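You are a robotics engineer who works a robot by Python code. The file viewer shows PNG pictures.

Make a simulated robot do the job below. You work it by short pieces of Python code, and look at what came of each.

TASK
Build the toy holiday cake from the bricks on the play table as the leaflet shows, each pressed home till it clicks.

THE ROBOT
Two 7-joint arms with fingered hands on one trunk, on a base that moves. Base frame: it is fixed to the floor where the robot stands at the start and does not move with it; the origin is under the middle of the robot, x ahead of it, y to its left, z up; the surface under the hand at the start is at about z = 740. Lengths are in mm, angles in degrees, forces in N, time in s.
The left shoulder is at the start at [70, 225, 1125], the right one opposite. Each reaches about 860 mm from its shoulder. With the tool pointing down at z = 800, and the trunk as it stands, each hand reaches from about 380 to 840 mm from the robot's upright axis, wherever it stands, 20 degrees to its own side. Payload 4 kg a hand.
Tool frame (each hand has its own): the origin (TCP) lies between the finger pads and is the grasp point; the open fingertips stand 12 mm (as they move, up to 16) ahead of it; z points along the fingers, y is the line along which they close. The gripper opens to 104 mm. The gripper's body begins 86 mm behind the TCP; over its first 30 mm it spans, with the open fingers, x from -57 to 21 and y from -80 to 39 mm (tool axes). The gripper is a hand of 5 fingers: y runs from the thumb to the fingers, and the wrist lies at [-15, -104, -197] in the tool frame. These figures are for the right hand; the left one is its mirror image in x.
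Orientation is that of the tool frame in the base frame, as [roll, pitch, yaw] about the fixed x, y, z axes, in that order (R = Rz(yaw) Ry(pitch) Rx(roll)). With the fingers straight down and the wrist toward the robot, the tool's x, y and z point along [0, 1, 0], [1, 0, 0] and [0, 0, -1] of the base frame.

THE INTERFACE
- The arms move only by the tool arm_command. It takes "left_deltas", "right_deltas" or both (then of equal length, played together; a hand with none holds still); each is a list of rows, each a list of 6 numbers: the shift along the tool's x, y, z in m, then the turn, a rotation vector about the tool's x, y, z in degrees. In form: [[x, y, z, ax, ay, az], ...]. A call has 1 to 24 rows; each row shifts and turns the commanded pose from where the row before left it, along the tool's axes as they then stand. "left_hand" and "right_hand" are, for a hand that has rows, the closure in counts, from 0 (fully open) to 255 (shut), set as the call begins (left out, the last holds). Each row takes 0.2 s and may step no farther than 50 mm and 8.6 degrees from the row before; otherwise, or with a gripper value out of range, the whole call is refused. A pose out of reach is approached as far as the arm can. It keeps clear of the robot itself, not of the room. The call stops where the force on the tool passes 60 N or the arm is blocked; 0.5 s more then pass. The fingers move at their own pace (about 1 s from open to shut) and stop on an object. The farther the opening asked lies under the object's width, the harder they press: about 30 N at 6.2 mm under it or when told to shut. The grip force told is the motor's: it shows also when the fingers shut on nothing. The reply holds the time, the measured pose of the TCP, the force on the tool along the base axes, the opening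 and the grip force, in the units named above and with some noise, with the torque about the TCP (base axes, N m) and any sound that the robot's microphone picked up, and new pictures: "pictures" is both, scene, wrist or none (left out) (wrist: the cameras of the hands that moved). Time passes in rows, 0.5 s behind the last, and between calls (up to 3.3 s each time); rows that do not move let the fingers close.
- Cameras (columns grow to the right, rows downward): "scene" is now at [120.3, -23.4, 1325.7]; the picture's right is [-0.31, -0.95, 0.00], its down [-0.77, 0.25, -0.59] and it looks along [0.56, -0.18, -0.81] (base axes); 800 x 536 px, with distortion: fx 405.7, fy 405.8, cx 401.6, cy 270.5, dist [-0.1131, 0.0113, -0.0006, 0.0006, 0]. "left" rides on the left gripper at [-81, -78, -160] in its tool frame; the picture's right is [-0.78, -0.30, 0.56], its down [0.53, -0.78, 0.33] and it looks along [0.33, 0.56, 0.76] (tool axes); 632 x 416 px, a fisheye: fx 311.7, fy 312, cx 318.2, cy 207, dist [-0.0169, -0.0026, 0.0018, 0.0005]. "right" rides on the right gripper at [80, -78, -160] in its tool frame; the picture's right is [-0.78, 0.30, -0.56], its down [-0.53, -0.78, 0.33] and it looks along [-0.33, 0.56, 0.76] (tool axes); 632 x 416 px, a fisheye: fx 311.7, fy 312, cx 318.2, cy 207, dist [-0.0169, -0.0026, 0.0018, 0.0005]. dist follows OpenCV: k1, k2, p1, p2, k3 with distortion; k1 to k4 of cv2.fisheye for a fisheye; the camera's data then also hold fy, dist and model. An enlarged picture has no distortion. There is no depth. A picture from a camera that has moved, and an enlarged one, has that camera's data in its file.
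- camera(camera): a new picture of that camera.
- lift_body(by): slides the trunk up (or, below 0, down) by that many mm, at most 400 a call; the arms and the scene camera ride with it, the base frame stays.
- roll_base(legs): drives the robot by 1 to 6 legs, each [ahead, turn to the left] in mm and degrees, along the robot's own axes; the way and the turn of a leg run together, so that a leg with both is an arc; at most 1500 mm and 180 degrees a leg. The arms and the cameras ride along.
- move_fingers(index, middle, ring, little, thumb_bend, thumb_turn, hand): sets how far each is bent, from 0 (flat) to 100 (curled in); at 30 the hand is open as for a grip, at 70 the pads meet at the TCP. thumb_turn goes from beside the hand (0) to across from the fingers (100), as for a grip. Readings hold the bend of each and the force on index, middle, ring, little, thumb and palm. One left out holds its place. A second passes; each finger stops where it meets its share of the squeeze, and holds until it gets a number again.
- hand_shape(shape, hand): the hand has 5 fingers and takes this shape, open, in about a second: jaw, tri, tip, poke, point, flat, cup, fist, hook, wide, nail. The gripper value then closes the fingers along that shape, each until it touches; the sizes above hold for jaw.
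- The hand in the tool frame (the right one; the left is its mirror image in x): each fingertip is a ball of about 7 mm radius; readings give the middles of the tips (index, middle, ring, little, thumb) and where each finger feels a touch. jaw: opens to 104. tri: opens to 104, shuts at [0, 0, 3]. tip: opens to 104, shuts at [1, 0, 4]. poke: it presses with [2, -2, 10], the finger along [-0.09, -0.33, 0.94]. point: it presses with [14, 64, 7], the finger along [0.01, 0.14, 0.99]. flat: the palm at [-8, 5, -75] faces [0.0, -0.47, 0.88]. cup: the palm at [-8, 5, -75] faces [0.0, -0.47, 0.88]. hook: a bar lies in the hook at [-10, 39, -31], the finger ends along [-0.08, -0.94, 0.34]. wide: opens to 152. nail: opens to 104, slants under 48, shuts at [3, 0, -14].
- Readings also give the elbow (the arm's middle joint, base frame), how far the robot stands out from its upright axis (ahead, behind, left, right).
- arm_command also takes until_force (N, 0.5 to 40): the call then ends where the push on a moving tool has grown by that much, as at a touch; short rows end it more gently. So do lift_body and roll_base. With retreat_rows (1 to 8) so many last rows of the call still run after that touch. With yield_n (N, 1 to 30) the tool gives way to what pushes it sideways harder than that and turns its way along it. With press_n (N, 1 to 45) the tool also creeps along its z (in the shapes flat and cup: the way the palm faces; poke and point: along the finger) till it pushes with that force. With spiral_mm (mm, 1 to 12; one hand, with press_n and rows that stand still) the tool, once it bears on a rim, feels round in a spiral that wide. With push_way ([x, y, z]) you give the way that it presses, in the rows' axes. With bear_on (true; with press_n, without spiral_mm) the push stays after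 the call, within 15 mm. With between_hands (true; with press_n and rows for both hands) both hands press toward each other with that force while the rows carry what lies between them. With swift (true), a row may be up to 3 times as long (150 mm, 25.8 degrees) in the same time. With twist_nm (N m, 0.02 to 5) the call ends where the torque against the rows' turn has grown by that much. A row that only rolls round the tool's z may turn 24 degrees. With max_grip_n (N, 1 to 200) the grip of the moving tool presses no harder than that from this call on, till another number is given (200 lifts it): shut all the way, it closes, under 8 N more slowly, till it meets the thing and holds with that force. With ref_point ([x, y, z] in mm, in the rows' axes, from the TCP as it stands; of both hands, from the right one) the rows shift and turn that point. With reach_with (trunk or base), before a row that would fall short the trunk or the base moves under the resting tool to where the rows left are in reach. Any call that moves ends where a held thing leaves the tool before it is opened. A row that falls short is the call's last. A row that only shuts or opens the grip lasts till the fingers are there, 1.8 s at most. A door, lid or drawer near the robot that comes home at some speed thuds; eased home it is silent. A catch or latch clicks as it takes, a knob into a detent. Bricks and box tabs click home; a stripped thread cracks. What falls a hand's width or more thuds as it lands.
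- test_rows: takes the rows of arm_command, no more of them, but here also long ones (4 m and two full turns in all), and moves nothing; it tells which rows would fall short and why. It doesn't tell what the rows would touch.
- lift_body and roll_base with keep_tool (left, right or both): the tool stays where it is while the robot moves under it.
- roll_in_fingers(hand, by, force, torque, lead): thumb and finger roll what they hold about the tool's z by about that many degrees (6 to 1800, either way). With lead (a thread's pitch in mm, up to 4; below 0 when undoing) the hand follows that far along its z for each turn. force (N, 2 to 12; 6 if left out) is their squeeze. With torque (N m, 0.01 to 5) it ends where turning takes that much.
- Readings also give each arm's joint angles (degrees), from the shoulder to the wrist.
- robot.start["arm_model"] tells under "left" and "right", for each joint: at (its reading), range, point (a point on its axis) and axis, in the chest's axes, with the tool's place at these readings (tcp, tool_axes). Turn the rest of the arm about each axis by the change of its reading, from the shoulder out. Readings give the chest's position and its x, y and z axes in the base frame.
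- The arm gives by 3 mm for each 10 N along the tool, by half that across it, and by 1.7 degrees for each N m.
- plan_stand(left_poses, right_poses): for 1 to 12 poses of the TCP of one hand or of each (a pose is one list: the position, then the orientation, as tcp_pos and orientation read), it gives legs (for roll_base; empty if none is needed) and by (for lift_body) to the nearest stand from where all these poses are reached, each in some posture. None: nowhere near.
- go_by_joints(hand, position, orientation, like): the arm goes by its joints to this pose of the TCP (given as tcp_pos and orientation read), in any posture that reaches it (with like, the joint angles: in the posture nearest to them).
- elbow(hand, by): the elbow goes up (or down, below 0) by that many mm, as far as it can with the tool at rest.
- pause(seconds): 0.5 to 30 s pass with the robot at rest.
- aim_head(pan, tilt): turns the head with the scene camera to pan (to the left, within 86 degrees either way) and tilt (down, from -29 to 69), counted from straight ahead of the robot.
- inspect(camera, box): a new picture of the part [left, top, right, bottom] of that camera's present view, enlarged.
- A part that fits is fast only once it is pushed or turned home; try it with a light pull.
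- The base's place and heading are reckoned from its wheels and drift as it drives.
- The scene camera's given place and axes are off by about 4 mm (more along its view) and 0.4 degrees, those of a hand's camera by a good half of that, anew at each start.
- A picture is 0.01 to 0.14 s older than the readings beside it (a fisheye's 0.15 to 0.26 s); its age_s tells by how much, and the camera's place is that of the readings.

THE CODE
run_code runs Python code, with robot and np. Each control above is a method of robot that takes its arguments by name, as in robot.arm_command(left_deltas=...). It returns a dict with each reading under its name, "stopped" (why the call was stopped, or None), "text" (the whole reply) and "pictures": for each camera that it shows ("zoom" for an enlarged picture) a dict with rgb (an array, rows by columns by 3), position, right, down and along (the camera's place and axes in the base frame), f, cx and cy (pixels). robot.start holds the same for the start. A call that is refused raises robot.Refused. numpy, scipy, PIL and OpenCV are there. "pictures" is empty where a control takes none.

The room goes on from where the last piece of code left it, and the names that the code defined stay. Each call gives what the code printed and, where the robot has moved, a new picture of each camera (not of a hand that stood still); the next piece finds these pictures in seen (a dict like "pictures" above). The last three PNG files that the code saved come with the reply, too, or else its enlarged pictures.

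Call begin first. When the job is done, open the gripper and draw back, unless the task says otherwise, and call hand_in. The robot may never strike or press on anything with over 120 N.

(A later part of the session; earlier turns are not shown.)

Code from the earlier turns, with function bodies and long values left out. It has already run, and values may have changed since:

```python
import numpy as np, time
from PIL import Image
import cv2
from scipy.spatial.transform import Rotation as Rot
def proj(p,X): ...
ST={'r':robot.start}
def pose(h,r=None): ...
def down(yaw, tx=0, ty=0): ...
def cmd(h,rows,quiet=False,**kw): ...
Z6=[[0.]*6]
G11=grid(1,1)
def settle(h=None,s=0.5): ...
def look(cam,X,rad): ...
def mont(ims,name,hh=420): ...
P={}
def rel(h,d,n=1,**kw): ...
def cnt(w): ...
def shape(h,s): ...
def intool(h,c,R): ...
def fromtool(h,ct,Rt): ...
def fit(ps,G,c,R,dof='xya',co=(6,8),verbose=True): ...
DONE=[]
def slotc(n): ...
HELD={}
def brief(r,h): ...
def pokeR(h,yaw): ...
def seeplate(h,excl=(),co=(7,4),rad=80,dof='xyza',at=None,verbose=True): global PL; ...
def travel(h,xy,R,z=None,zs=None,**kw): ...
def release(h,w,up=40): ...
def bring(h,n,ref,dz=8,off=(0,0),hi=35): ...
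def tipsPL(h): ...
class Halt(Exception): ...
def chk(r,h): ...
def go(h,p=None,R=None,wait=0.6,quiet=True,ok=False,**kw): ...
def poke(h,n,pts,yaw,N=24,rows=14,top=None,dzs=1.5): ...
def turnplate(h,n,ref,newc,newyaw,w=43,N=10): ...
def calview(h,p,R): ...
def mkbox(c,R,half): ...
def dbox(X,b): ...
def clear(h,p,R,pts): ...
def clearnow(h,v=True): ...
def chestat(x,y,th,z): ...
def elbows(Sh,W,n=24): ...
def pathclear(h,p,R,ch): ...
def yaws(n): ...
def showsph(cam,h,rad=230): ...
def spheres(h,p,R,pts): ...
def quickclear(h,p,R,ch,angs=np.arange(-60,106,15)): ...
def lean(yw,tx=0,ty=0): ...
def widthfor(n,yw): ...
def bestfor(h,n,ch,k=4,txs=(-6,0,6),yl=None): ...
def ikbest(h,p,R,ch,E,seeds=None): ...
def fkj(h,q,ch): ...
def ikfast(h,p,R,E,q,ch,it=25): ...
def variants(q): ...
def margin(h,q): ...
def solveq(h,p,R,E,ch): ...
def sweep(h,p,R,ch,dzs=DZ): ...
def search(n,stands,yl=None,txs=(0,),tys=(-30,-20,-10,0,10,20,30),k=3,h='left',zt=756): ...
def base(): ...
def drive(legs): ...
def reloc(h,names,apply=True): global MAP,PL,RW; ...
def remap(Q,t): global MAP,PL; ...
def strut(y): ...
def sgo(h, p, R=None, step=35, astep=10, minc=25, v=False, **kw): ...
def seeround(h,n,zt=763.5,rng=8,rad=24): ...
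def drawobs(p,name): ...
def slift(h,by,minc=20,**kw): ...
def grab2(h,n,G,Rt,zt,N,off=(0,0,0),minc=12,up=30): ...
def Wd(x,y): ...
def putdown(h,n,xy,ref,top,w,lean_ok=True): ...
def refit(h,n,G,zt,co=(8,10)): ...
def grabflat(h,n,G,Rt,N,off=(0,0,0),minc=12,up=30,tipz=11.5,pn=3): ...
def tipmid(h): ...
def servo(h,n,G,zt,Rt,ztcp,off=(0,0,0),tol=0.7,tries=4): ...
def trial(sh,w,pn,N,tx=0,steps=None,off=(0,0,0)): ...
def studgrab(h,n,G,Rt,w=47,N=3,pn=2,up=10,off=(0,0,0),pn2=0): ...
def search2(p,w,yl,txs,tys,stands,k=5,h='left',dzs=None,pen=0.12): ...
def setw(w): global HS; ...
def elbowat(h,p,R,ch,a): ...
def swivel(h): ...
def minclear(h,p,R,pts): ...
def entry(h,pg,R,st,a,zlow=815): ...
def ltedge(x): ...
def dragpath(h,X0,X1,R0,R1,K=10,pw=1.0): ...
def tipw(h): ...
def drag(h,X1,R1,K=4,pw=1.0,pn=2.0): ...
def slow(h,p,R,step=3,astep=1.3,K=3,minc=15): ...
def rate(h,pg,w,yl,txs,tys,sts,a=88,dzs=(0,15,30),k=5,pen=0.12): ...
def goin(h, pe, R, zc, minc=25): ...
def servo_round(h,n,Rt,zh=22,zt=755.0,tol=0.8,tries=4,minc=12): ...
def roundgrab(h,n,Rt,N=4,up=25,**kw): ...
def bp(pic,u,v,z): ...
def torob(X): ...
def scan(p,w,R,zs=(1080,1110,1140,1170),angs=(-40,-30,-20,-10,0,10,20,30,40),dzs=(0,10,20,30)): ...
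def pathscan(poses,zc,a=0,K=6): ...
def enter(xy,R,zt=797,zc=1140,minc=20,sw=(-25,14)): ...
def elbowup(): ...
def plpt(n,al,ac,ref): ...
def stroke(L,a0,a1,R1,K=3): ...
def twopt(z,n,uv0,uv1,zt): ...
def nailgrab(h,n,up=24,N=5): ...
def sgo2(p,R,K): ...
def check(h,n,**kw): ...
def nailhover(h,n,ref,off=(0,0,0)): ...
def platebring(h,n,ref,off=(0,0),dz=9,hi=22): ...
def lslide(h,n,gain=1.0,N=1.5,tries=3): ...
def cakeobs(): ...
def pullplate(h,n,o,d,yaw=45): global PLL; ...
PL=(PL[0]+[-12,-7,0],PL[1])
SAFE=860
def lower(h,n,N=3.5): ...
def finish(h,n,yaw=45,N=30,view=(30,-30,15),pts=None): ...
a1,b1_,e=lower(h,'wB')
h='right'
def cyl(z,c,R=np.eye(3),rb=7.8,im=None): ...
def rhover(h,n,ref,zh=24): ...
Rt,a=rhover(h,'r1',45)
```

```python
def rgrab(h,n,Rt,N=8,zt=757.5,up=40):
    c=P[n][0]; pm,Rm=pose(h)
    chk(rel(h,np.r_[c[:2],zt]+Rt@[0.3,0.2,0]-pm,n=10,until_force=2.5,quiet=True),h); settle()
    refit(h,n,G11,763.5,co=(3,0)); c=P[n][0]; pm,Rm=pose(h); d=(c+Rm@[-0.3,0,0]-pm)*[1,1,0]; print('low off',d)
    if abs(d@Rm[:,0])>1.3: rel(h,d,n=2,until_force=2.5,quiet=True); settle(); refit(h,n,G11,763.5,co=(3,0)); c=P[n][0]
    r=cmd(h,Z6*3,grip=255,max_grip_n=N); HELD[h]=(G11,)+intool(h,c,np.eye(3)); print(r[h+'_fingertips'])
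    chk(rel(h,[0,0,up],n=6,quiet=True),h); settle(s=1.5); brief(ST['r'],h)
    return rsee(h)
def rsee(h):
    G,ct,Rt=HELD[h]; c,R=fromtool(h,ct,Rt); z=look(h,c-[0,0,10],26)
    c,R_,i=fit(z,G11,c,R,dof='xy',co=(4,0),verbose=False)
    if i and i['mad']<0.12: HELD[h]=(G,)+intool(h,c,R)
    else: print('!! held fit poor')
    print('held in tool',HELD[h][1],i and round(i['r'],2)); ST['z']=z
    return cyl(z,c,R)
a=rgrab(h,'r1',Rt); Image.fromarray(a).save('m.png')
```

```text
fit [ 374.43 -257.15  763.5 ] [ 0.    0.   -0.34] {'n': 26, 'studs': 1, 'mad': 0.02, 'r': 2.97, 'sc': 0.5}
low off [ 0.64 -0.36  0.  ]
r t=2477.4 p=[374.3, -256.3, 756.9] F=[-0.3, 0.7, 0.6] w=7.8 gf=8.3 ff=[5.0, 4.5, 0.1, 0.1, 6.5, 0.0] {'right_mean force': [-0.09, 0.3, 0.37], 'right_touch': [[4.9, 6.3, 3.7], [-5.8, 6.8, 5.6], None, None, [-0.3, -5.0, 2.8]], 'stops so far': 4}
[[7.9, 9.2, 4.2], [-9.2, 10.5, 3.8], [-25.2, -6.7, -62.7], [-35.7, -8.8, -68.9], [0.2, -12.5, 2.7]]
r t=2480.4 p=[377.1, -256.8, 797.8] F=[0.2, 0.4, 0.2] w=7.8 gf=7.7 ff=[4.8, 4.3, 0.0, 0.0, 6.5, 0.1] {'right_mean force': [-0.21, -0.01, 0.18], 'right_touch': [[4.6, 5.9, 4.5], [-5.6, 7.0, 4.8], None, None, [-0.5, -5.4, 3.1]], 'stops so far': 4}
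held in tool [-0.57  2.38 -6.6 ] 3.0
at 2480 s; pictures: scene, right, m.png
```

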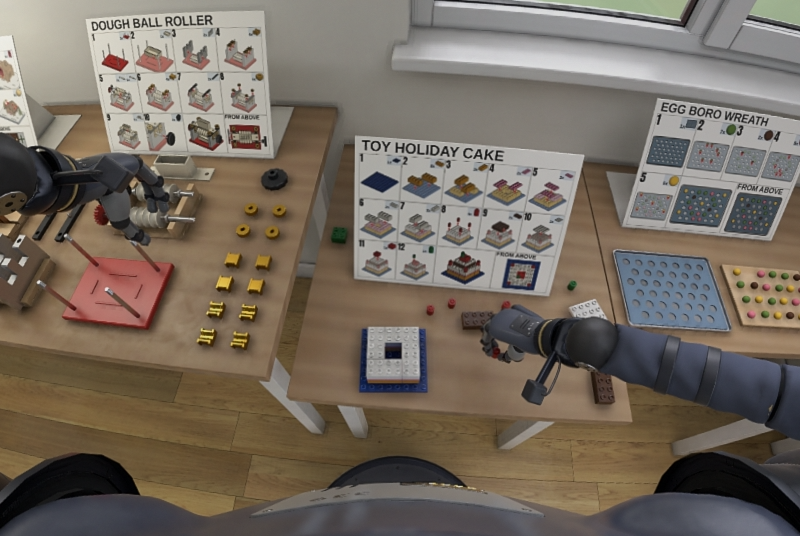

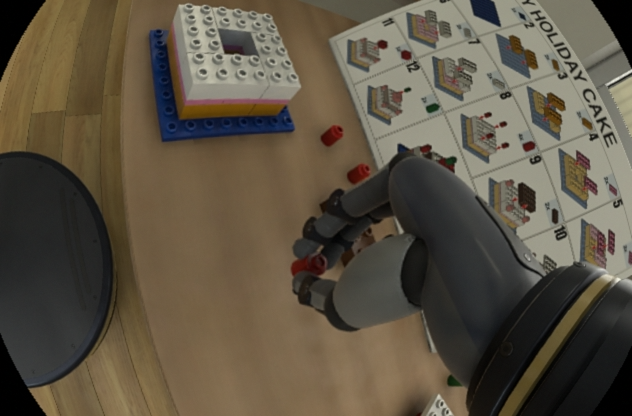

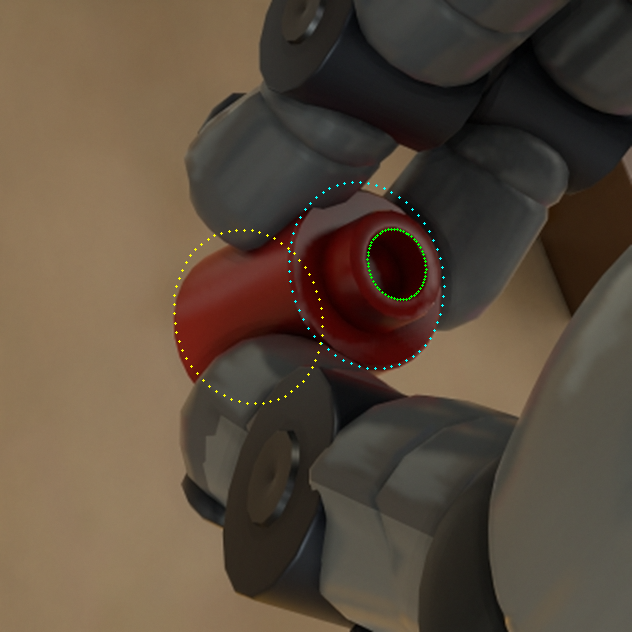

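```python
from scipy.ndimage import map_coordinates, gaussian_filter
def rimfit(z,c,R,col='r',verbose=False):
    rgb=gaussian_filter(z['rgb'].astype(float),(1,1,0)); s=rgb.sum(2)+1
    f=((rgb[...,0]-rgb[...,1])/s if col=='r' else (rgb[...,1]-rgb[...,0])/s)
    ax=R[:,2].copy(); used=[]
    for it in range(4):
        Rr=Rot.align_vectors([ax],[[0,0,1]])[0].as_matrix(); B=c-23.5*ax
        t=np.radians(np.arange(0,360,4)); U=np.c_[np.cos(t),np.sin(t),0*t]@Rr.T; view=B-z['position']; view/=np.linalg.norm(view)
        side=-(view-ax*(view@ax)); side/=np.linalg.norm(side); E=[]
        for u in U[U@side>0.1]:
            rs=np.arange(4.0,11.8,0.05); uv=proj(z,B+rs[:,None]*u); v=map_coordinates(f,[uv[:,1],uv[:,0]],order=1); 
            if v[:10].min()<0.3: continue
            k=np.argmax(v<0.28 if col=='r' else v<0.14)
            if k==0 or k>len(rs)-16: continue
            o=np.array([map_coordinates(rgb[...,j],[uv[k+8:k+16,1],uv[k+8:k+16,0]],order=1).mean() for j in range(3)])
            E.append((B+rs[k]*u,o))
        if len(E)<8: return None
        X=np.array([e[0] for e in E]); best=None
        # the outermost consistent circle: fingers only ever hide part of the rim
        e1,e2=Rr[:,0],Rr[:,1]; Q=np.c_[(X-B)@e1,(X-B)@e2]; g=np.arange(-2.5,2.51,0.1)
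        for dx in g:
            d=np.hypot(Q[None,:,0]-dx,Q[None,:,1]-g[:,None])-7.8; sc=np.exp(-(d/0.12)**2).sum(1)-3*(d>0.35).sum(1); j=sc.argmax()
            if best is None or sc[j]>best[0]: best=(sc[j],dx,g[j],np.abs(d[j])<0.25)
        ax=c-(B+best[1]*e1+best[2]*e2); ax/=np.linalg.norm(ax); used=X[best[3]]
    return ax,used
def rsee(h,col='r',v=True):
    G,ct,Rt=HELD[h]; c,R=fromtool(h,ct,Rt); z=look(h,c-[0,0,10],26)
    c2,R_,i=fit(z,G11,c,R,dof='xy',co=(4,0),verbose=False)
    if i and i['mad']<0.12: c=c2
    else: print('!! held fit poor')
    o=rimfit(z,c,R,col)
    if o is not None and len(o[1])>=12: R=Rot.align_vectors([o[0]],[R[:,2]])[0].as_matrix()@R
    else: print('!! rim poor')
    HELD[h]=(G,)+intool(h,c,R); ST['z']=z
    if v: print('held in tool',HELD[h][1],'lean',np.degrees(R[:2,2]),o and len(o[1]))
    im=cyl(z,c,R)
    if o is not None and len(o[1]):
        for p_ in proj(z,o[1]): cv2.circle(im,(int(round(p_[0])),int(round(p_[1]))),2,(255,255,255),-1)
    return im
settle(s=2); a=rsee(h); Image.fromarray(a).save('m.png')
```

```text
held in tool [-0.77  1.71 -6.6 ] lean [ 1.46 -0.  ] 16
at 2482 s; pictures: scene, m.png
```

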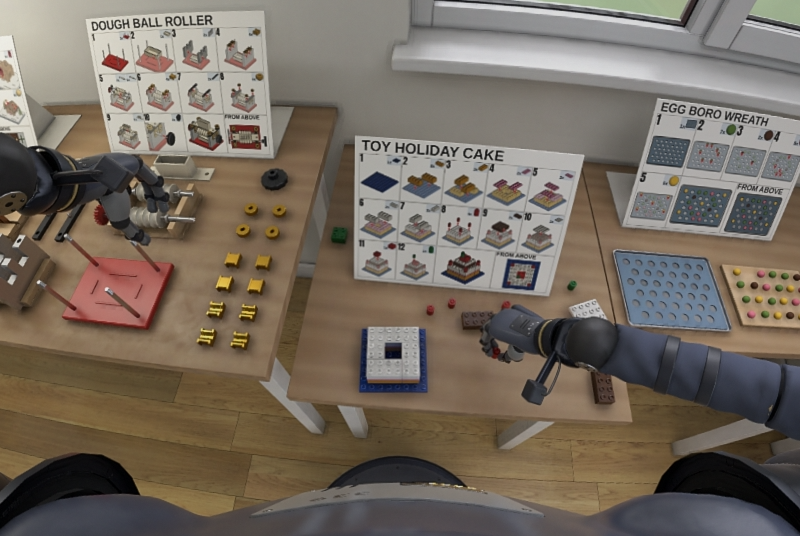

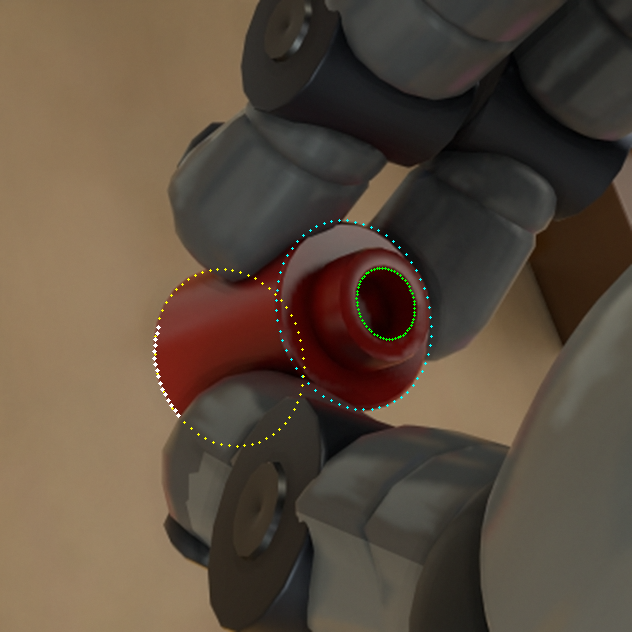

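```python
ims=[]
for k in range(4):
    settle(s=1.5); ims.append(rsee(h)); print(ST['r'][h+'_grip_width'],ST['r'][h+'_finger forces'])
mont(ims,'m.png',hh=380)
```

```text
held in tool [-0.77  1.7  -6.62] lean [1.46 0.24] 17
7.6 [3.9, 4.6, 0.0, 0.1, 6.5, 0.0]
held in tool [-0.75  1.68 -6.64] lean [1.22 0.24] 17
7.6 [3.9, 4.7, 0.0, 0.1, 6.4, 0.0]
held in tool [-0.63  1.66 -6.66] lean [0.73 0.73] 13
8.5 [3.5, 3.5, 0.0, 0.0, 6.4, 0.0]
held in tool [-0.87  1.72 -6.68] lean [0.97 0.49] 14
8.7 [3.4, 3.8, 0.1, 0.0, 6.5, 0.0]
at 2488 s; pictures: scene, m.png
```

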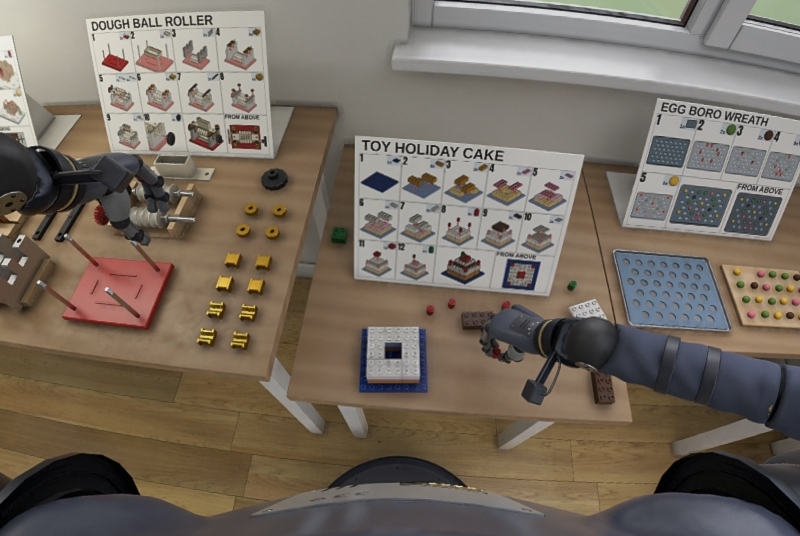

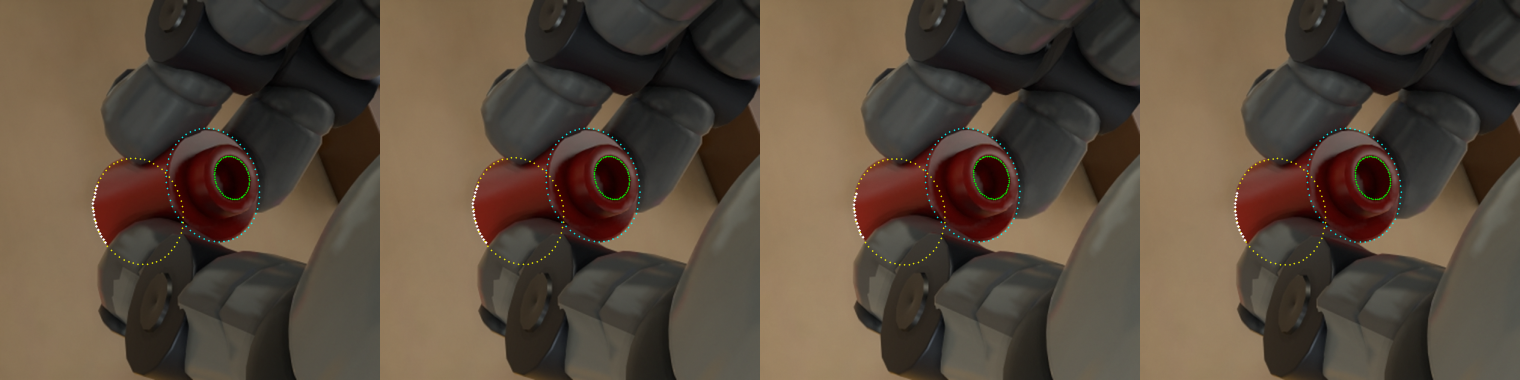

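```python
def rerr(h,n):
    G,ct,Rt=HELD[h]; c,R=fromtool(h,ct,Rt); B=c-23.5*R[:,2]; d=PL[1].T@(B-PL[0])-slotc(n)+[0,0,23.5]; l=np.degrees((PL[1].T@R)[:2,2])
    print(n,'bottom off',d,'lean',l); return np.r_[d,l]
def raim(h,n,dz,ref,off=(0,0)):
    G,ct,Rt=HELD[h]; R0=down(ref); Rm=Rot.align_vectors([[0,0,1]],[(R0@Rt)[:,2]])[0].as_matrix()@R0
    return PL[0]+PL[1]@(slotc(n)+[off[0],off[1],dz])-Rm@ct,Rm
def rfine(h,n,ref,dz=8,col='r',tol=0.6):
    for k in range(5):
        a=seeplate(h,[n],verbose=(k==0)); b=rsee(h,col,v=False); e=rerr(h,n)
        if (np.hypot(e[0],e[1])<tol and np.abs(e[3:]).max()<1.6 and abs(e[2]-dz)<2) or k==4: break
        p,R=raim(h,n,dz,ref); go(h,p,R,step=8)
    return a,b,e
def rbring(h,n,ref,col='r'):
    p,R=raim(h,n,30,ref); travel(h,p[:2],R,p[2],zs=max(SAFE,p[2]+5)); return rfine(h,n,ref,col=col)
def rtouch(h,n,col='r'):
    e=rerr(h,n); r=rel(h,[0,0,-(e[2]-1)],n=10,until_force=1.5); settle()
    a=seeplate(h,[n],verbose=False); b=rsee(h,col,v=False); return a,b,rerr(h,n)
a1,b1_,e=rbring(h,'r05',45); a2,b2_,e=rtouch(h,'r05'); mont([a1,b1_,b2_],'m.png',hh=500)
```

```text
plate [379.47 -67.54 750.15] yaw 0.71 moved [ 0.38 -0.21 -1.37] 48 0.08
r05 bottom off [-0.49 -2.94 28.66] lean [-0.08  0.62]
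r05 bottom off [-0.87  0.01  8.12] lean [ 0.15 -0.72]
r05 bottom off [0.06 0.73 8.21] lean [1.81 1.36]
r05 bottom off [-0.51 -0.89  8.71] lean [-0.04  0.11]
r05 bottom off [-0.26  0.16  6.79] lean [-1.21 -1.51]
r05 bottom off [-0.26  0.16  6.79] lean [-1.21 -1.51]
r t=2500.8 p=[417.0, -25.6, 812.7] F=[-0.2, 0.6, 1.1] w=7.9 gf=8.1 ff=[4.7, 6.7, 0.1, 0.0, 6.7, 0.1] STOP=stopped in row 9 (right hand): the force on the tool changed by as much as was asked; the  {'right_touch': [[5.9, 5.8, 4.3], [-4.9, 7.2, 4.9], None, None, [-0.7, -6.6, 2.6]], 'stops so far': 4}
r05 bottom off [0.33 1.08 3.71] lean [-1.74  0.76]
at 2501 s; pictures: scene, right, m.png
```

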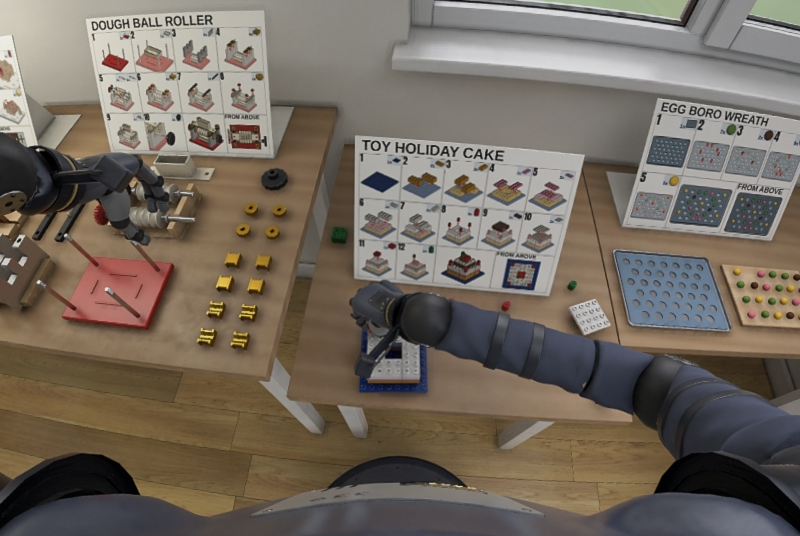

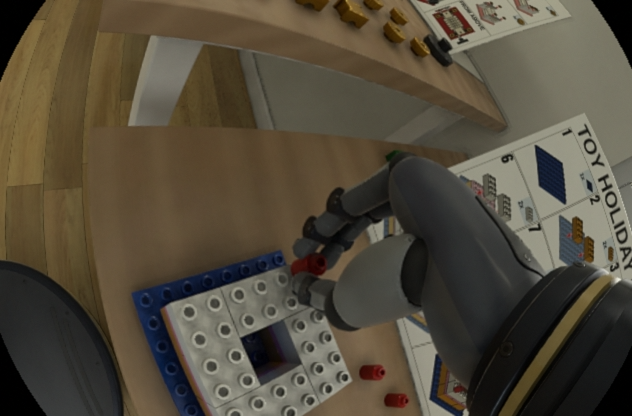

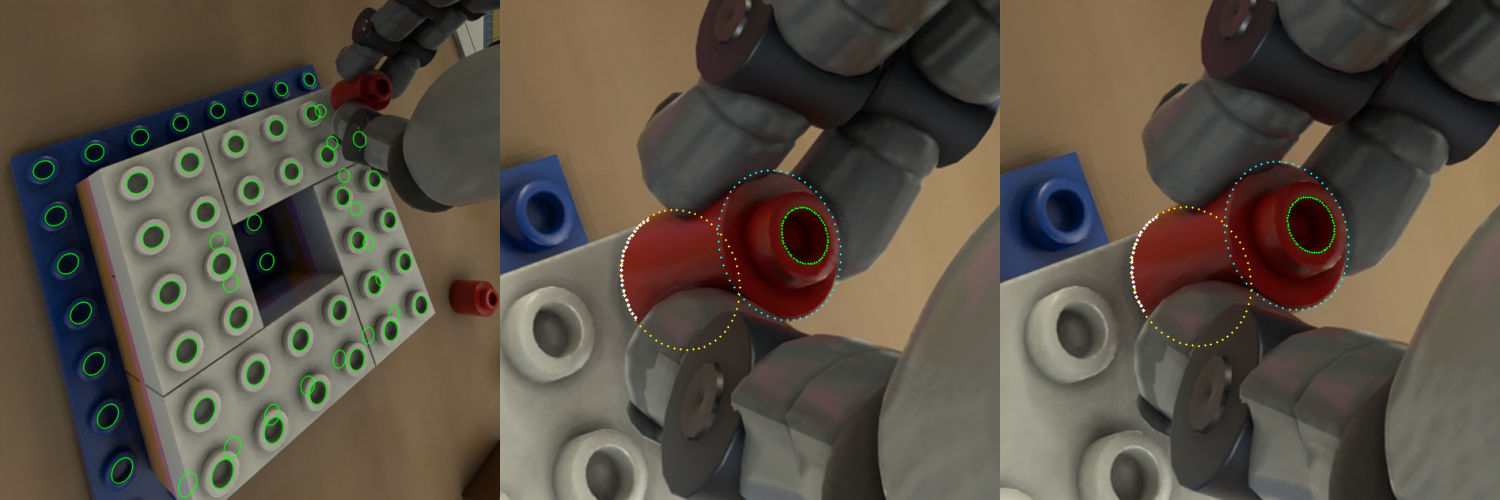

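```python
def rslide(h,n,col='r',N=2,gain=1.1):
    e=rerr(h,n); p,R=pose(h); d=R.T@PL[1]@np.array([-e[0],-e[1],0])*gain/1000
    r=cmd(h,Z6*2+[[float(v) for v in np.r_[d,0,0,0]/3]]*3+Z6*3,press_n=N); settle()
    a=seeplate(h,[n],verbose=False); b=rsee(h,col,v=False); return a,b,rerr(h,n)
a2,b2_,e=rslide(h,'r05'); Image.fromarray(b2_).save('m.png')
```

```text
r05 bottom off [0.33 1.08 3.71] lean [-1.74  0.76]
r t=2503.0 p=[416.9, -27.4, 810.9] F=[1.7, -0.4, 3.3] w=7.9 gf=8.3 ff=[4.4, 5.7, 0.0, 0.0, 6.6, 0.0] {'right_mean force': [0.93, 0.46, 2.47], 'right_touch': [[4.0, 6.1, 4.2], [-6.4, 5.8, 5.7], None, None, [0.8, -5.1, 2.2]], 'stops so far': 4}
r05 bottom off [ 1.1  -0.19  2.12] lean [-2.22  0.77]
at 2504 s; pictures: scene, m.png
```

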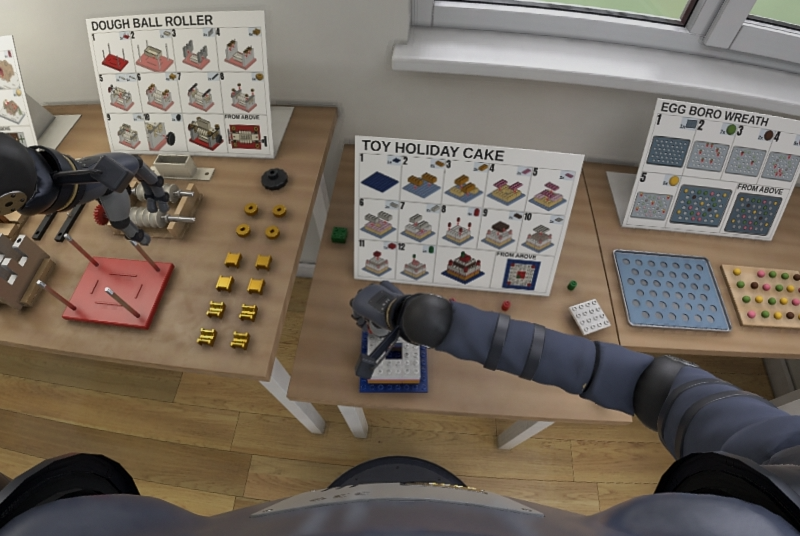

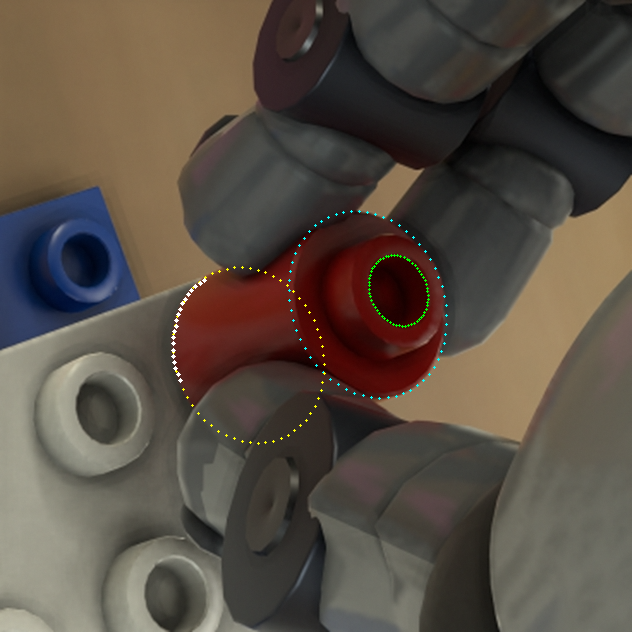

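```python
r=cmd(h,Z6*10,press_n=10); settle(); a=seeplate(h,['r05'],verbose=False); b2_=rsee(h,v=False); e=rerr(h,'r05'); Image.fromarray(b2_).save('m.png')
```

```text
r t=2505.7 p=[417.7, -26.4, 805.5] F=[-0.7, -0.4, 10.4] w=8.8 gf=7.8 ff=[4.8, 6.1, 0.1, 0.1, 8.9, 0.1] {'right_mean force': [-0.27, -0.74, 7.58], 'right_touch': [[5.3, 4.5, 4.3], [-6.9, 7.1, 4.7], None, None, [-0.2, -7.8, 2.6]], 'heard': 'click', 'stops so far': 4}
r05 bottom off [ 2.   -0.12 -1.96] lean [-0.87  0.88]
at 2506 s; pictures: scene, right, m.png
```

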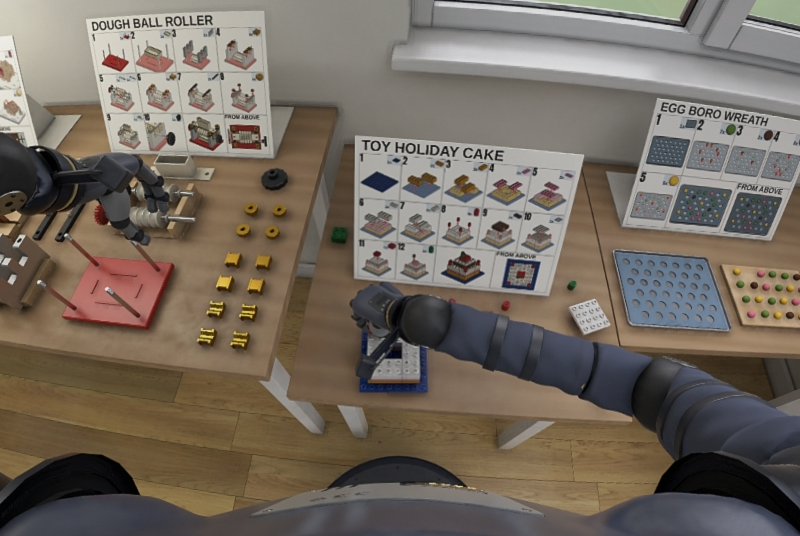

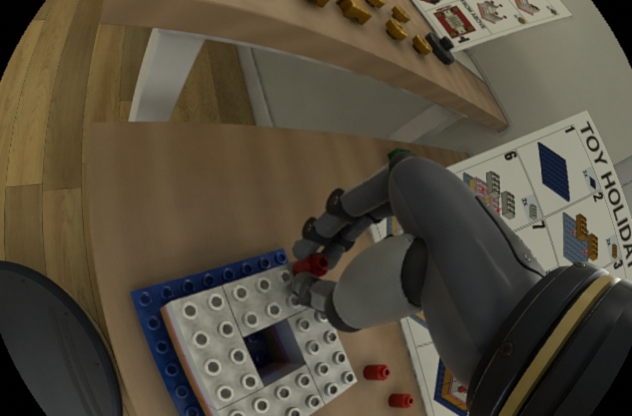

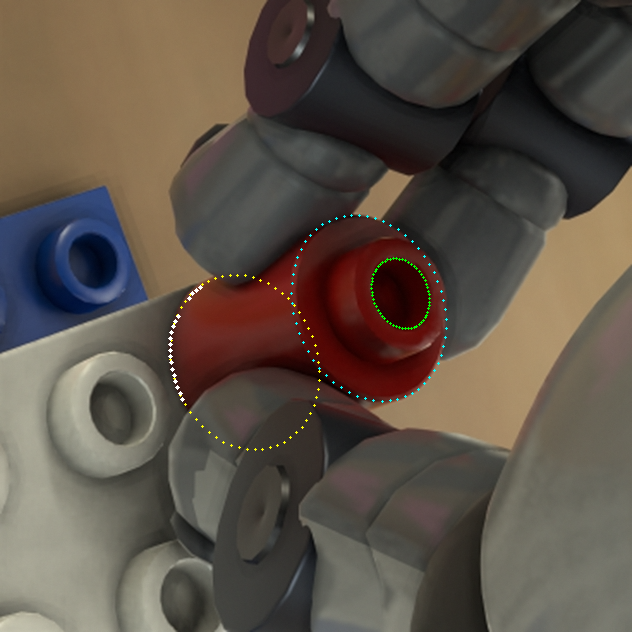

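```python
def rdone(h,n):
    chk(rel(h,[0,0,1.5],n=1,quiet=True),h); release(h,28,up=40); a=check(h,n); DONE.append(n); return a
a0=rdone(h,'r05'); cakeobs(); SAFE=865
Rt,a=rhover(h,'r4',45); mont([a0,a],'m.png')
```

```text
plate [370.85 -75.12 750.76] yaw 1.03 moved [-8.53 -8.15  0.49] 45 0.09
r05 seat [-1.61 -0.06 -0.  ] yaw -1.00 lean [ 0. -0.] (1, 0.09) (9, 0.05)
clear [('cake', 45, 12), ('board', 61, 0), ('stL', 108, 7)] q [34.8, 33.8, -70.0, 93.7, 34.0, -43.3, 18.0] elbow [242.8, -471.2, 1069.3]
fit [ 484.6  -140.44  763.5 ] [ 0.    0.   -0.34] {'n': 25, 'studs': 1, 'mad': 0.05, 'r': 2.99, 'sc': 0.5}
fit [ 485.27 -141.56  763.5 ] [ 0.    0.   -0.34] {'n': 26, 'studs': 1, 'mad': 0.0, 'r': 2.92, 'sc': 0.5}
fit [ 484.28 -140.42  763.5 ] [ 0.    0.   -0.34] {'n': 26, 'studs': 1, 'mad': 0.01, 'r': 2.92, 'sc': 0.5}
at 2518 s; pictures: scene, right, m.png
```

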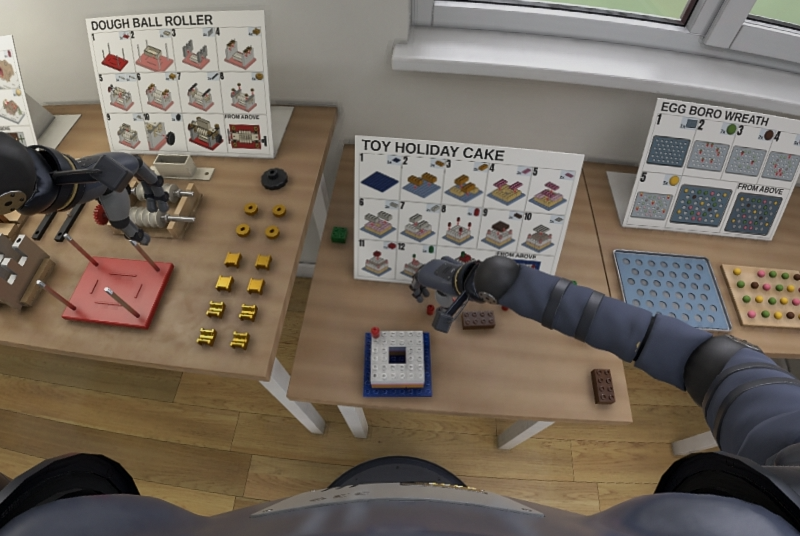

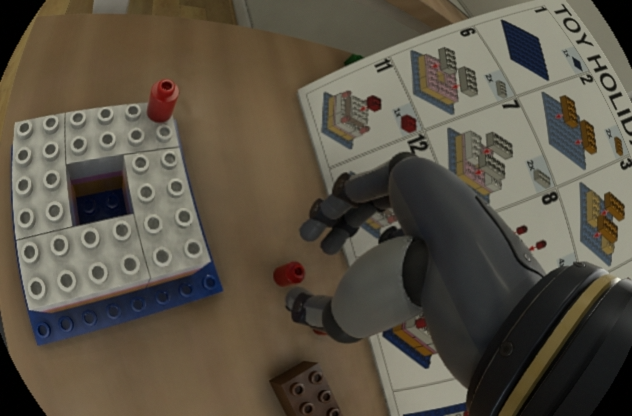

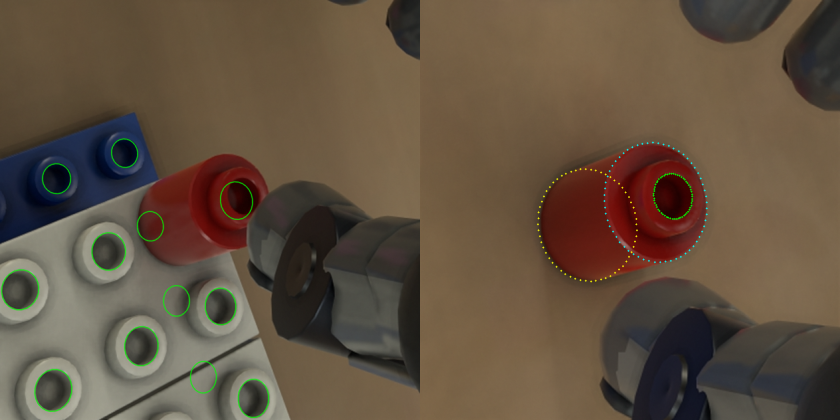

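```python
seeplate(h); c=PL[0]+PL[1]@slotc('r05'); z=look(h,c-[0,0,10],26); a0=cyl(z,c,PL[1])
def rplace(h,n,ref=45,col='r'):
    a1,b1_,e=rbring(h,n,ref,col); a2,b2_,e=rtouch(h,n,col); z0=e[2]
    return b2_,e
a=rgrab(h,'r4',Rt,zt=759.5); b2_,e=rplace(h,'r55'); mont([a0,a,b2_],'m.png')
```

```text
plate [371.35 -74.16 750.6 ] yaw 1.01 moved [ 0.5   0.96 -0.16] 42 0.07
fit [ 485.09 -139.63  763.5 ] [ 0.    0.   -0.34] {'n': 26, 'studs': 1, 'mad': 0.0, 'r': 2.92, 'sc': 0.5}
low off [-1.   -0.24  0.  ]
r t=2522.7 p=[486.1, -139.6, 760.3] F=[0.3, 0.1, 1.1] w=7.1 gf=5.3 ff=[2.8, 1.3, 0.0, 0.1, 4.3, 0.0] {'right_mean force': [-0.05, 0.05, 0.08], 'right_touch': [[4.7, 5.3, 4.2], [-5.1, 5.1, 4.0], None, None, [0.0, -7.9, 3.3]], 'stops so far': 4}
[[9.0, 9.9, 5.7], [-9.1, 10.1, 3.7], [-24.9, -7.4, -57.6], [-36.3, -8.0, -63.7], [-0.4, -13.6, 3.2]]
r t=2525.9 p=[485.4, -140.0, 799.2] F=[0.8, 0.1, 0.7] w=7.7 gf=7.4 ff=[4.6, 2.9, 0.0, 0.0, 7.1, 0.1] {'right_mean force': [-0.13, 0.14, 0.0], 'right_touch': [[6.4, 6.7, 3.8], [-4.8, 5.0, 3.0], None, None, [0.0, -8.2, 3.6]], 'stops so far': 4}
held in tool [ 1.02  0.65 -3.2 ] lean [-3.4   4.37] 21
plate [370.35 -75.25 751.02] yaw 0.95 moved [-1.   -1.09  0.43] 48 0.08
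r55 bottom off [-3.09 -0.35 29.57] lean [ 1.23 -0.96]
r55 bottom off [-0.47  1.35  9.42] lean [0.29 0.01]
r55 bottom off [-0.06  0.34  7.15] lean [-0.3  0.2]
r55 bottom off [-0.06  0.34  7.15] lean [-0.3  0.2]
r t=2534.9 p=[412.6, -115.0, 816.2] F=[0.9, 0.7, -0.6] w=8.0 gf=5.4 ff=[3.3, 1.4, 0.0, 0.1, 4.6, 0.0] STOP=stopped in row 9 (right hand): the force on the tool changed by as much as was asked; the  {'right_touch': [[6.2, 5.9, 3.5], [-6.2, 5.1, 5.1], None, None, [1.1, -7.8, 2.9]], 'stops so far': 4}
!! rim poor
r55 bottom off [0.21 0.33 3.26] lean [-0.44  0.34]
at 2535 s; pictures: scene, right, m.png
```

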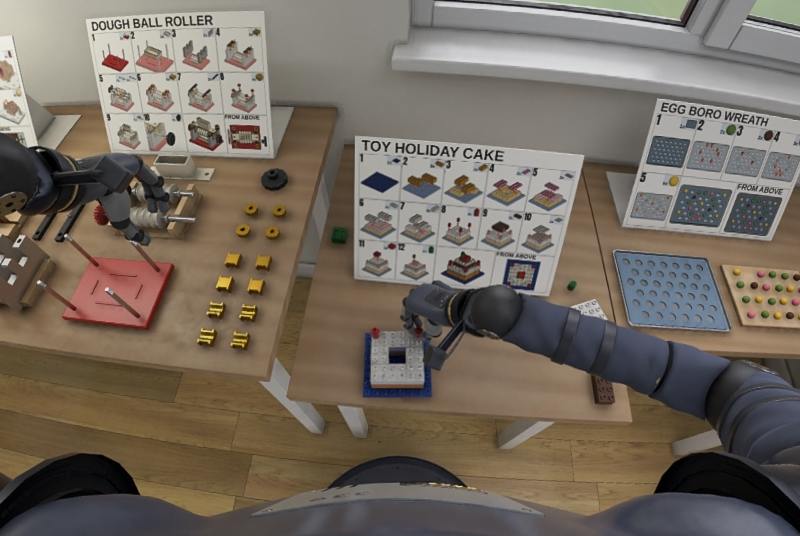

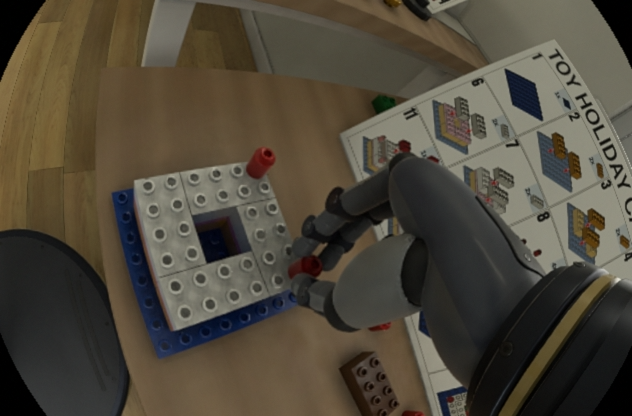

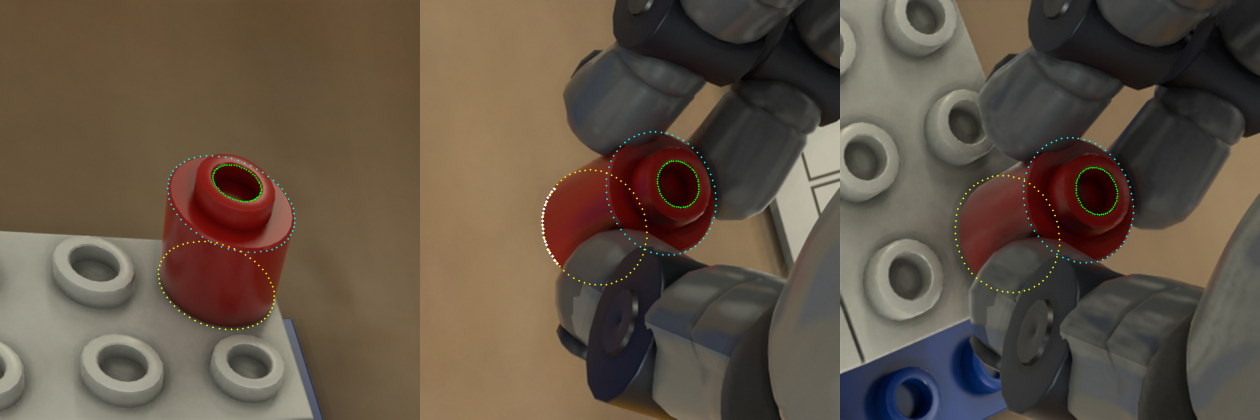

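```python
r=cmd(h,Z6*10,press_n=9); settle(); a=seeplate(h,['r55'],verbose=False); b2_=rsee(h,v=False); e=rerr(h,'r55'); Image.fromarray(b2_).save('m.png')
```

```text
r t=2537.5 p=[413.2, -113.8, 809.6] F=[0.3, -0.7, 9.9] w=6.3 gf=7.8 ff=[6.4, 3.9, 0.0, 0.1, 8.5, 0.1] {'right_mean force': [-0.58, -1.31, 6.43], 'right_touch': [[4.1, 5.1, 4.1], [-4.6, 4.8, 4.6], None, None, [-0.1, -9.4, 3.6]], 'heard': 'click', 'stops so far': 4}
!! rim poor
r55 bottom off [ 1.57 -0.07 -1.92] lean [-0.59  0.06]
at 2538 s; pictures: scene, right, m.png
```

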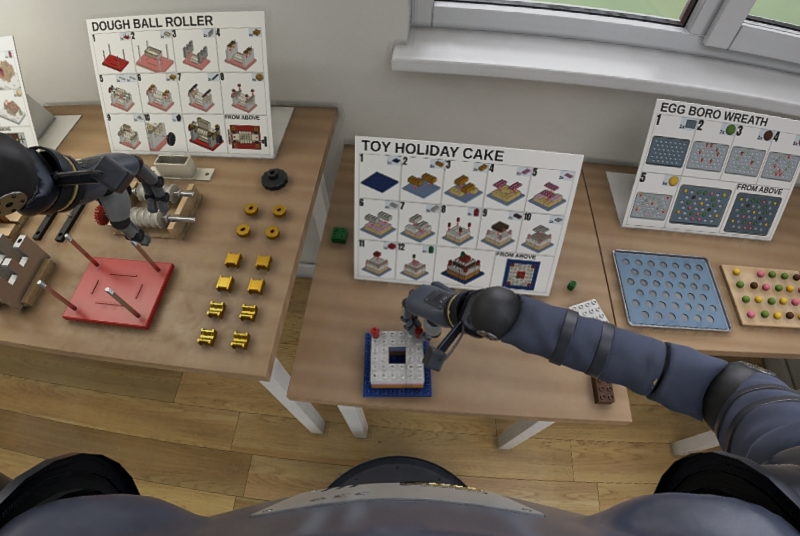

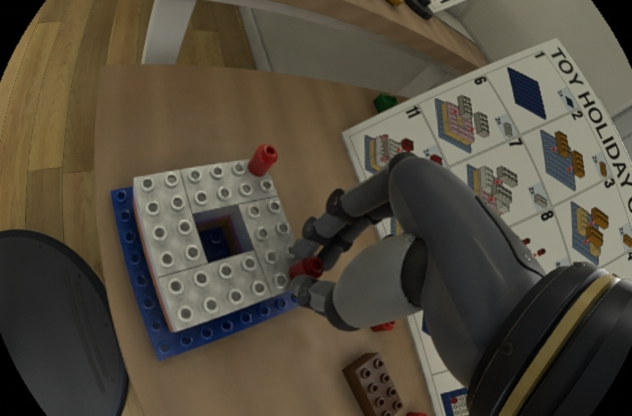

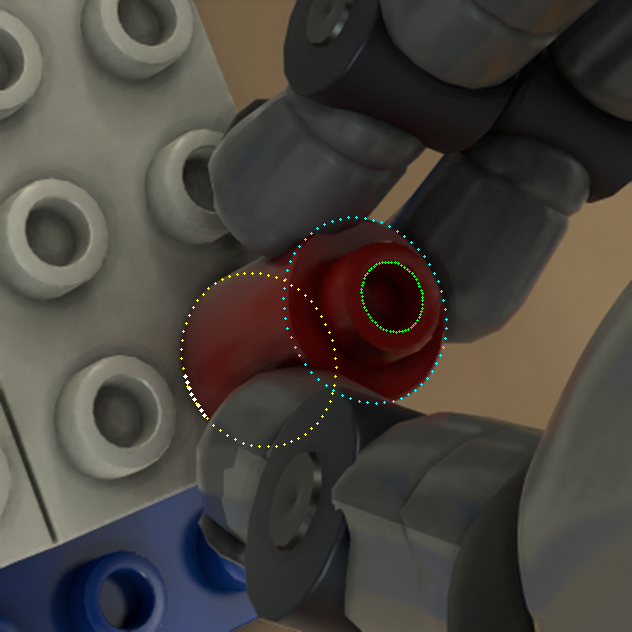

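```python
def rdone(h,n,view=(10,-35,5)):
    chk(rel(h,[0,0,3.5],n=3,quiet=True),h); release(h,24,up=40); go(h,pose(h)[0]+view,None); seeplate(h,[n])
    c=PL[0]+PL[1]@slotc(n); z=look(h,c-[0,0,10],26); DONE.append(n); return cyl(z,c,PL[1])
a0=rdone(h,'r55')
Rt,a=rhover(h,'r2',0); a=rgrab(h,'r2',Rt,zt=758.5); b2_,e=rplace(h,'r00'); mont([a0,a,b2_],'m.png')
```

```text
plate [371.27 -74.05 751.1 ] yaw 1.02 moved [-0.57  0.52  0.22] 48 0.08
clear [('board', 32, 0), ('cake', 64, 13), ('stR', 95, 8)] q [24.0, 28.3, -58.5, 96.2, 2.9, -65.7, 61.9] elbow [203.0, -444.3, 1034.6]
fit [ 500.95 -186.45  763.5 ] [ 0.    0.   -0.34] {'n': 26, 'studs': 1, 'mad': 0.03, 'r': 2.94, 'sc': 0.5}
fit [ 500.97 -186.06  763.5 ] [ 0.    0.   -0.34] {'n': 26, 'studs': 1, 'mad': 0.02, 'r': 2.94, 'sc': 0.5}
fit [ 500.12 -185.55  763.5 ] [ 0.    0.   -0.34] {'n': 26, 'studs': 1, 'mad': 0.01, 'r': 2.93, 'sc': 0.5}
fit [ 501.4  -185.52  763.5 ] [ 0.    0.   -0.34] {'n': 26, 'studs': 1, 'mad': 0.01, 'r': 2.93, 'sc': 0.5}
low off [-0.8   0.98  0.  ]
r t=2555.8 p=[502.2, -187.0, 759.8] F=[-0.3, -0.2, 0.9] w=9.0 gf=8.4 ff=[4.1, 4.0, 0.1, 0.0, 6.6, 0.1] {'right_mean force': [-0.2, 0.1, 0.12], 'right_touch': [[5.7, 9.1, 4.3], [-3.8, 7.3, 4.1], None, None, [1.3, -5.2, 3.7]], 'stops so far': 4}
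[[9.5, 12.8, 4.2], [-7.9, 10.2, 3.9], [-24.4, -7.1, -60.2], [-36.2, -7.8, -66.5], [-0.4, -10.3, 3.0]]
r t=2558.9 p=[502.2, -187.0, 798.4] F=[0.2, -0.7, -0.3] w=8.6 gf=8.2 ff=[4.5, 3.0, 0.0, 0.0, 7.0, 0.0] {'right_mean force': [0.08, 0.04, -0.03], 'right_touch': [[6.0, 9.1, 3.8], [-5.2, 6.5, 3.4], None, None, [0.8, -4.4, 3.6]], 'stops so far': 4}
held in tool [ 1.93  3.44 -3.69] lean [2.19 2.19] 31
plate [370.96 -75.67 752.54] yaw 1.13 moved [-0.31 -1.62  1.44] 30 0.07
r00 bottom off [ 0.5  -1.18 28.77] lean [ 0.33 -2.31]
r00 bottom off [ 0.21 -0.21  6.91] lean [-0.05 -0.18]
r00 bottom off [ 0.21 -0.21  6.91] lean [-0.05 -0.18]
r t=2568.2 p=[330.9, -38.8, 813.5] F=[-0.3, 0.4, 0.1] w=8.8 gf=8.6 ff=[5.0, 3.1, 0.0, 0.0, 6.6, 0.0] STOP=stopped in row 10 (right hand): the force on the tool changed by as much as was asked; the {'right_touch': [[6.1, 9.0, 3.0], [-5.0, 6.6, 2.3], None, None, [-0.2, -5.7, 2.4]], 'stops so far': 4}
r00 bottom off [1.31 0.04 1.8 ] lean [1.18 0.04]
at 2569 s; pictures: scene, right, m.png
```

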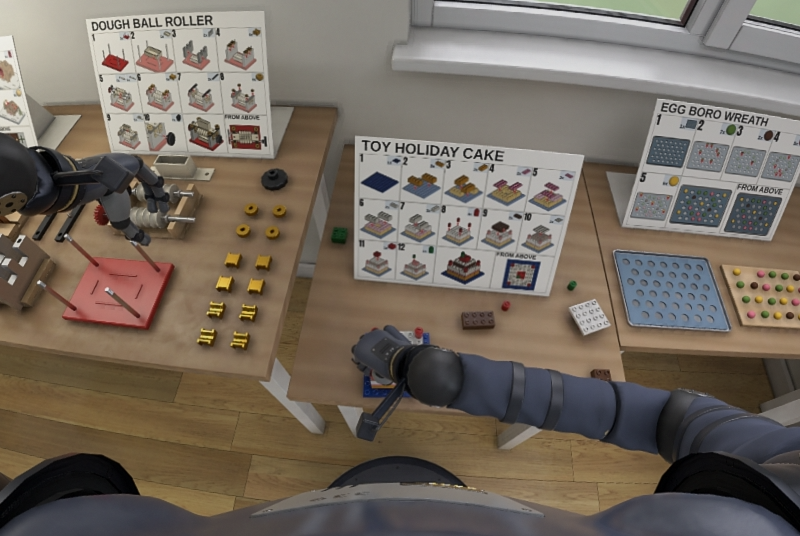

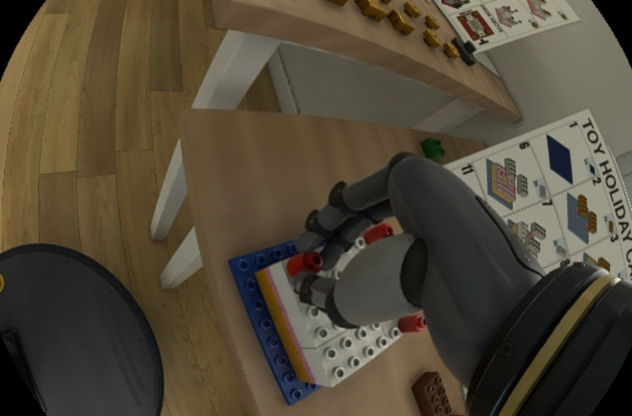

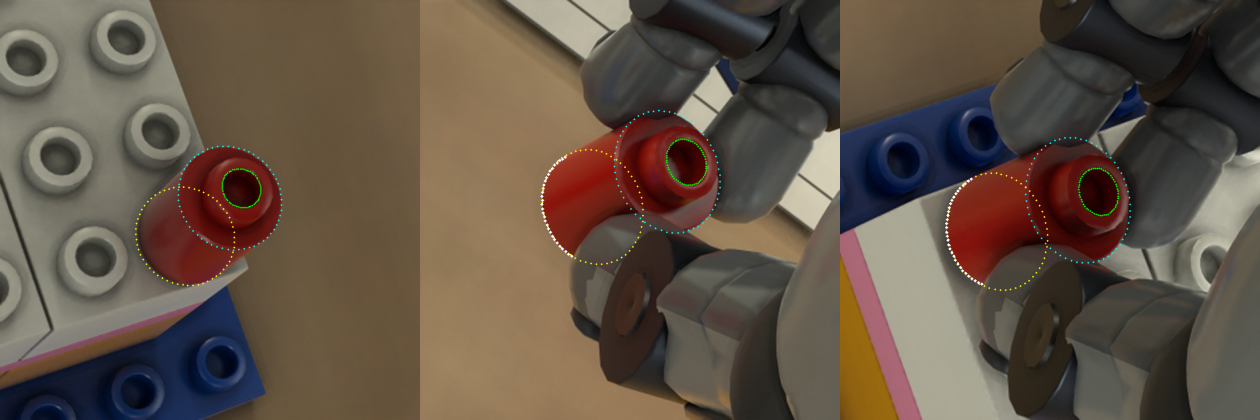

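```python
r=cmd(h,Z6*10,press_n=9)
if r.get('heard'):
    a0=rdone(h,'r00',view=(25,-35,5))
    Rt,a=rhover(h,'r3',0); mont([a0,a],'m.png')
```

```text
r t=2570.9 p=[330.3, -38.6, 808.6] F=[-0.2, -0.6, 8.9] w=8.9 gf=7.8 ff=[5.7, 3.6, 0.1, 0.0, 8.4, 0.0] {'right_mean force': [-0.77, -1.01, 6.75], 'right_touch': [[5.4, 8.5, 2.9], [-4.4, 5.5, 3.4], None, None, [-0.3, -5.7, 3.3]], 'heard': 'click', 'stops so far': 4}
plate [369.53 -73.66 750.89] yaw 1.08 moved [-1.22  1.37 -0.72] 38 0.06
clear [('board', 29, 0), ('stR', 63, 6), ('cake', 151, 20)] q [21.2, 43.9, -55.0, 100.2, 10.5, -55.9, 59.7] elbow [175.9, -523.5, 1072.4]
fit [ 494.66 -297.74  763.5 ] [ 0.    0.   -0.34] {'n': 26, 'studs': 1, 'mad': 0.02, 'r': 2.94, 'sc': 0.5}
fit [ 495.68 -298.41  763.5 ] [ 0.    0.   -0.34] {'n': 26, 'studs': 1, 'mad': 0.01, 'r': 2.93, 'sc': 0.5}
fit [ 495.63 -298.17  763.5 ] [ 0.    0.   -0.34] {'n': 26, 'studs': 1, 'mad': 0.01, 'r': 2.92, 'sc': 0.5}
fit [ 495.23 -299.37  763.5 ] [ 0.    0.   -0.34] {'n': 26, 'studs': 1, 'mad': 0.02, 'r': 2.93, 'sc': 0.5}
at 2587 s; pictures: scene, right, m.png
```

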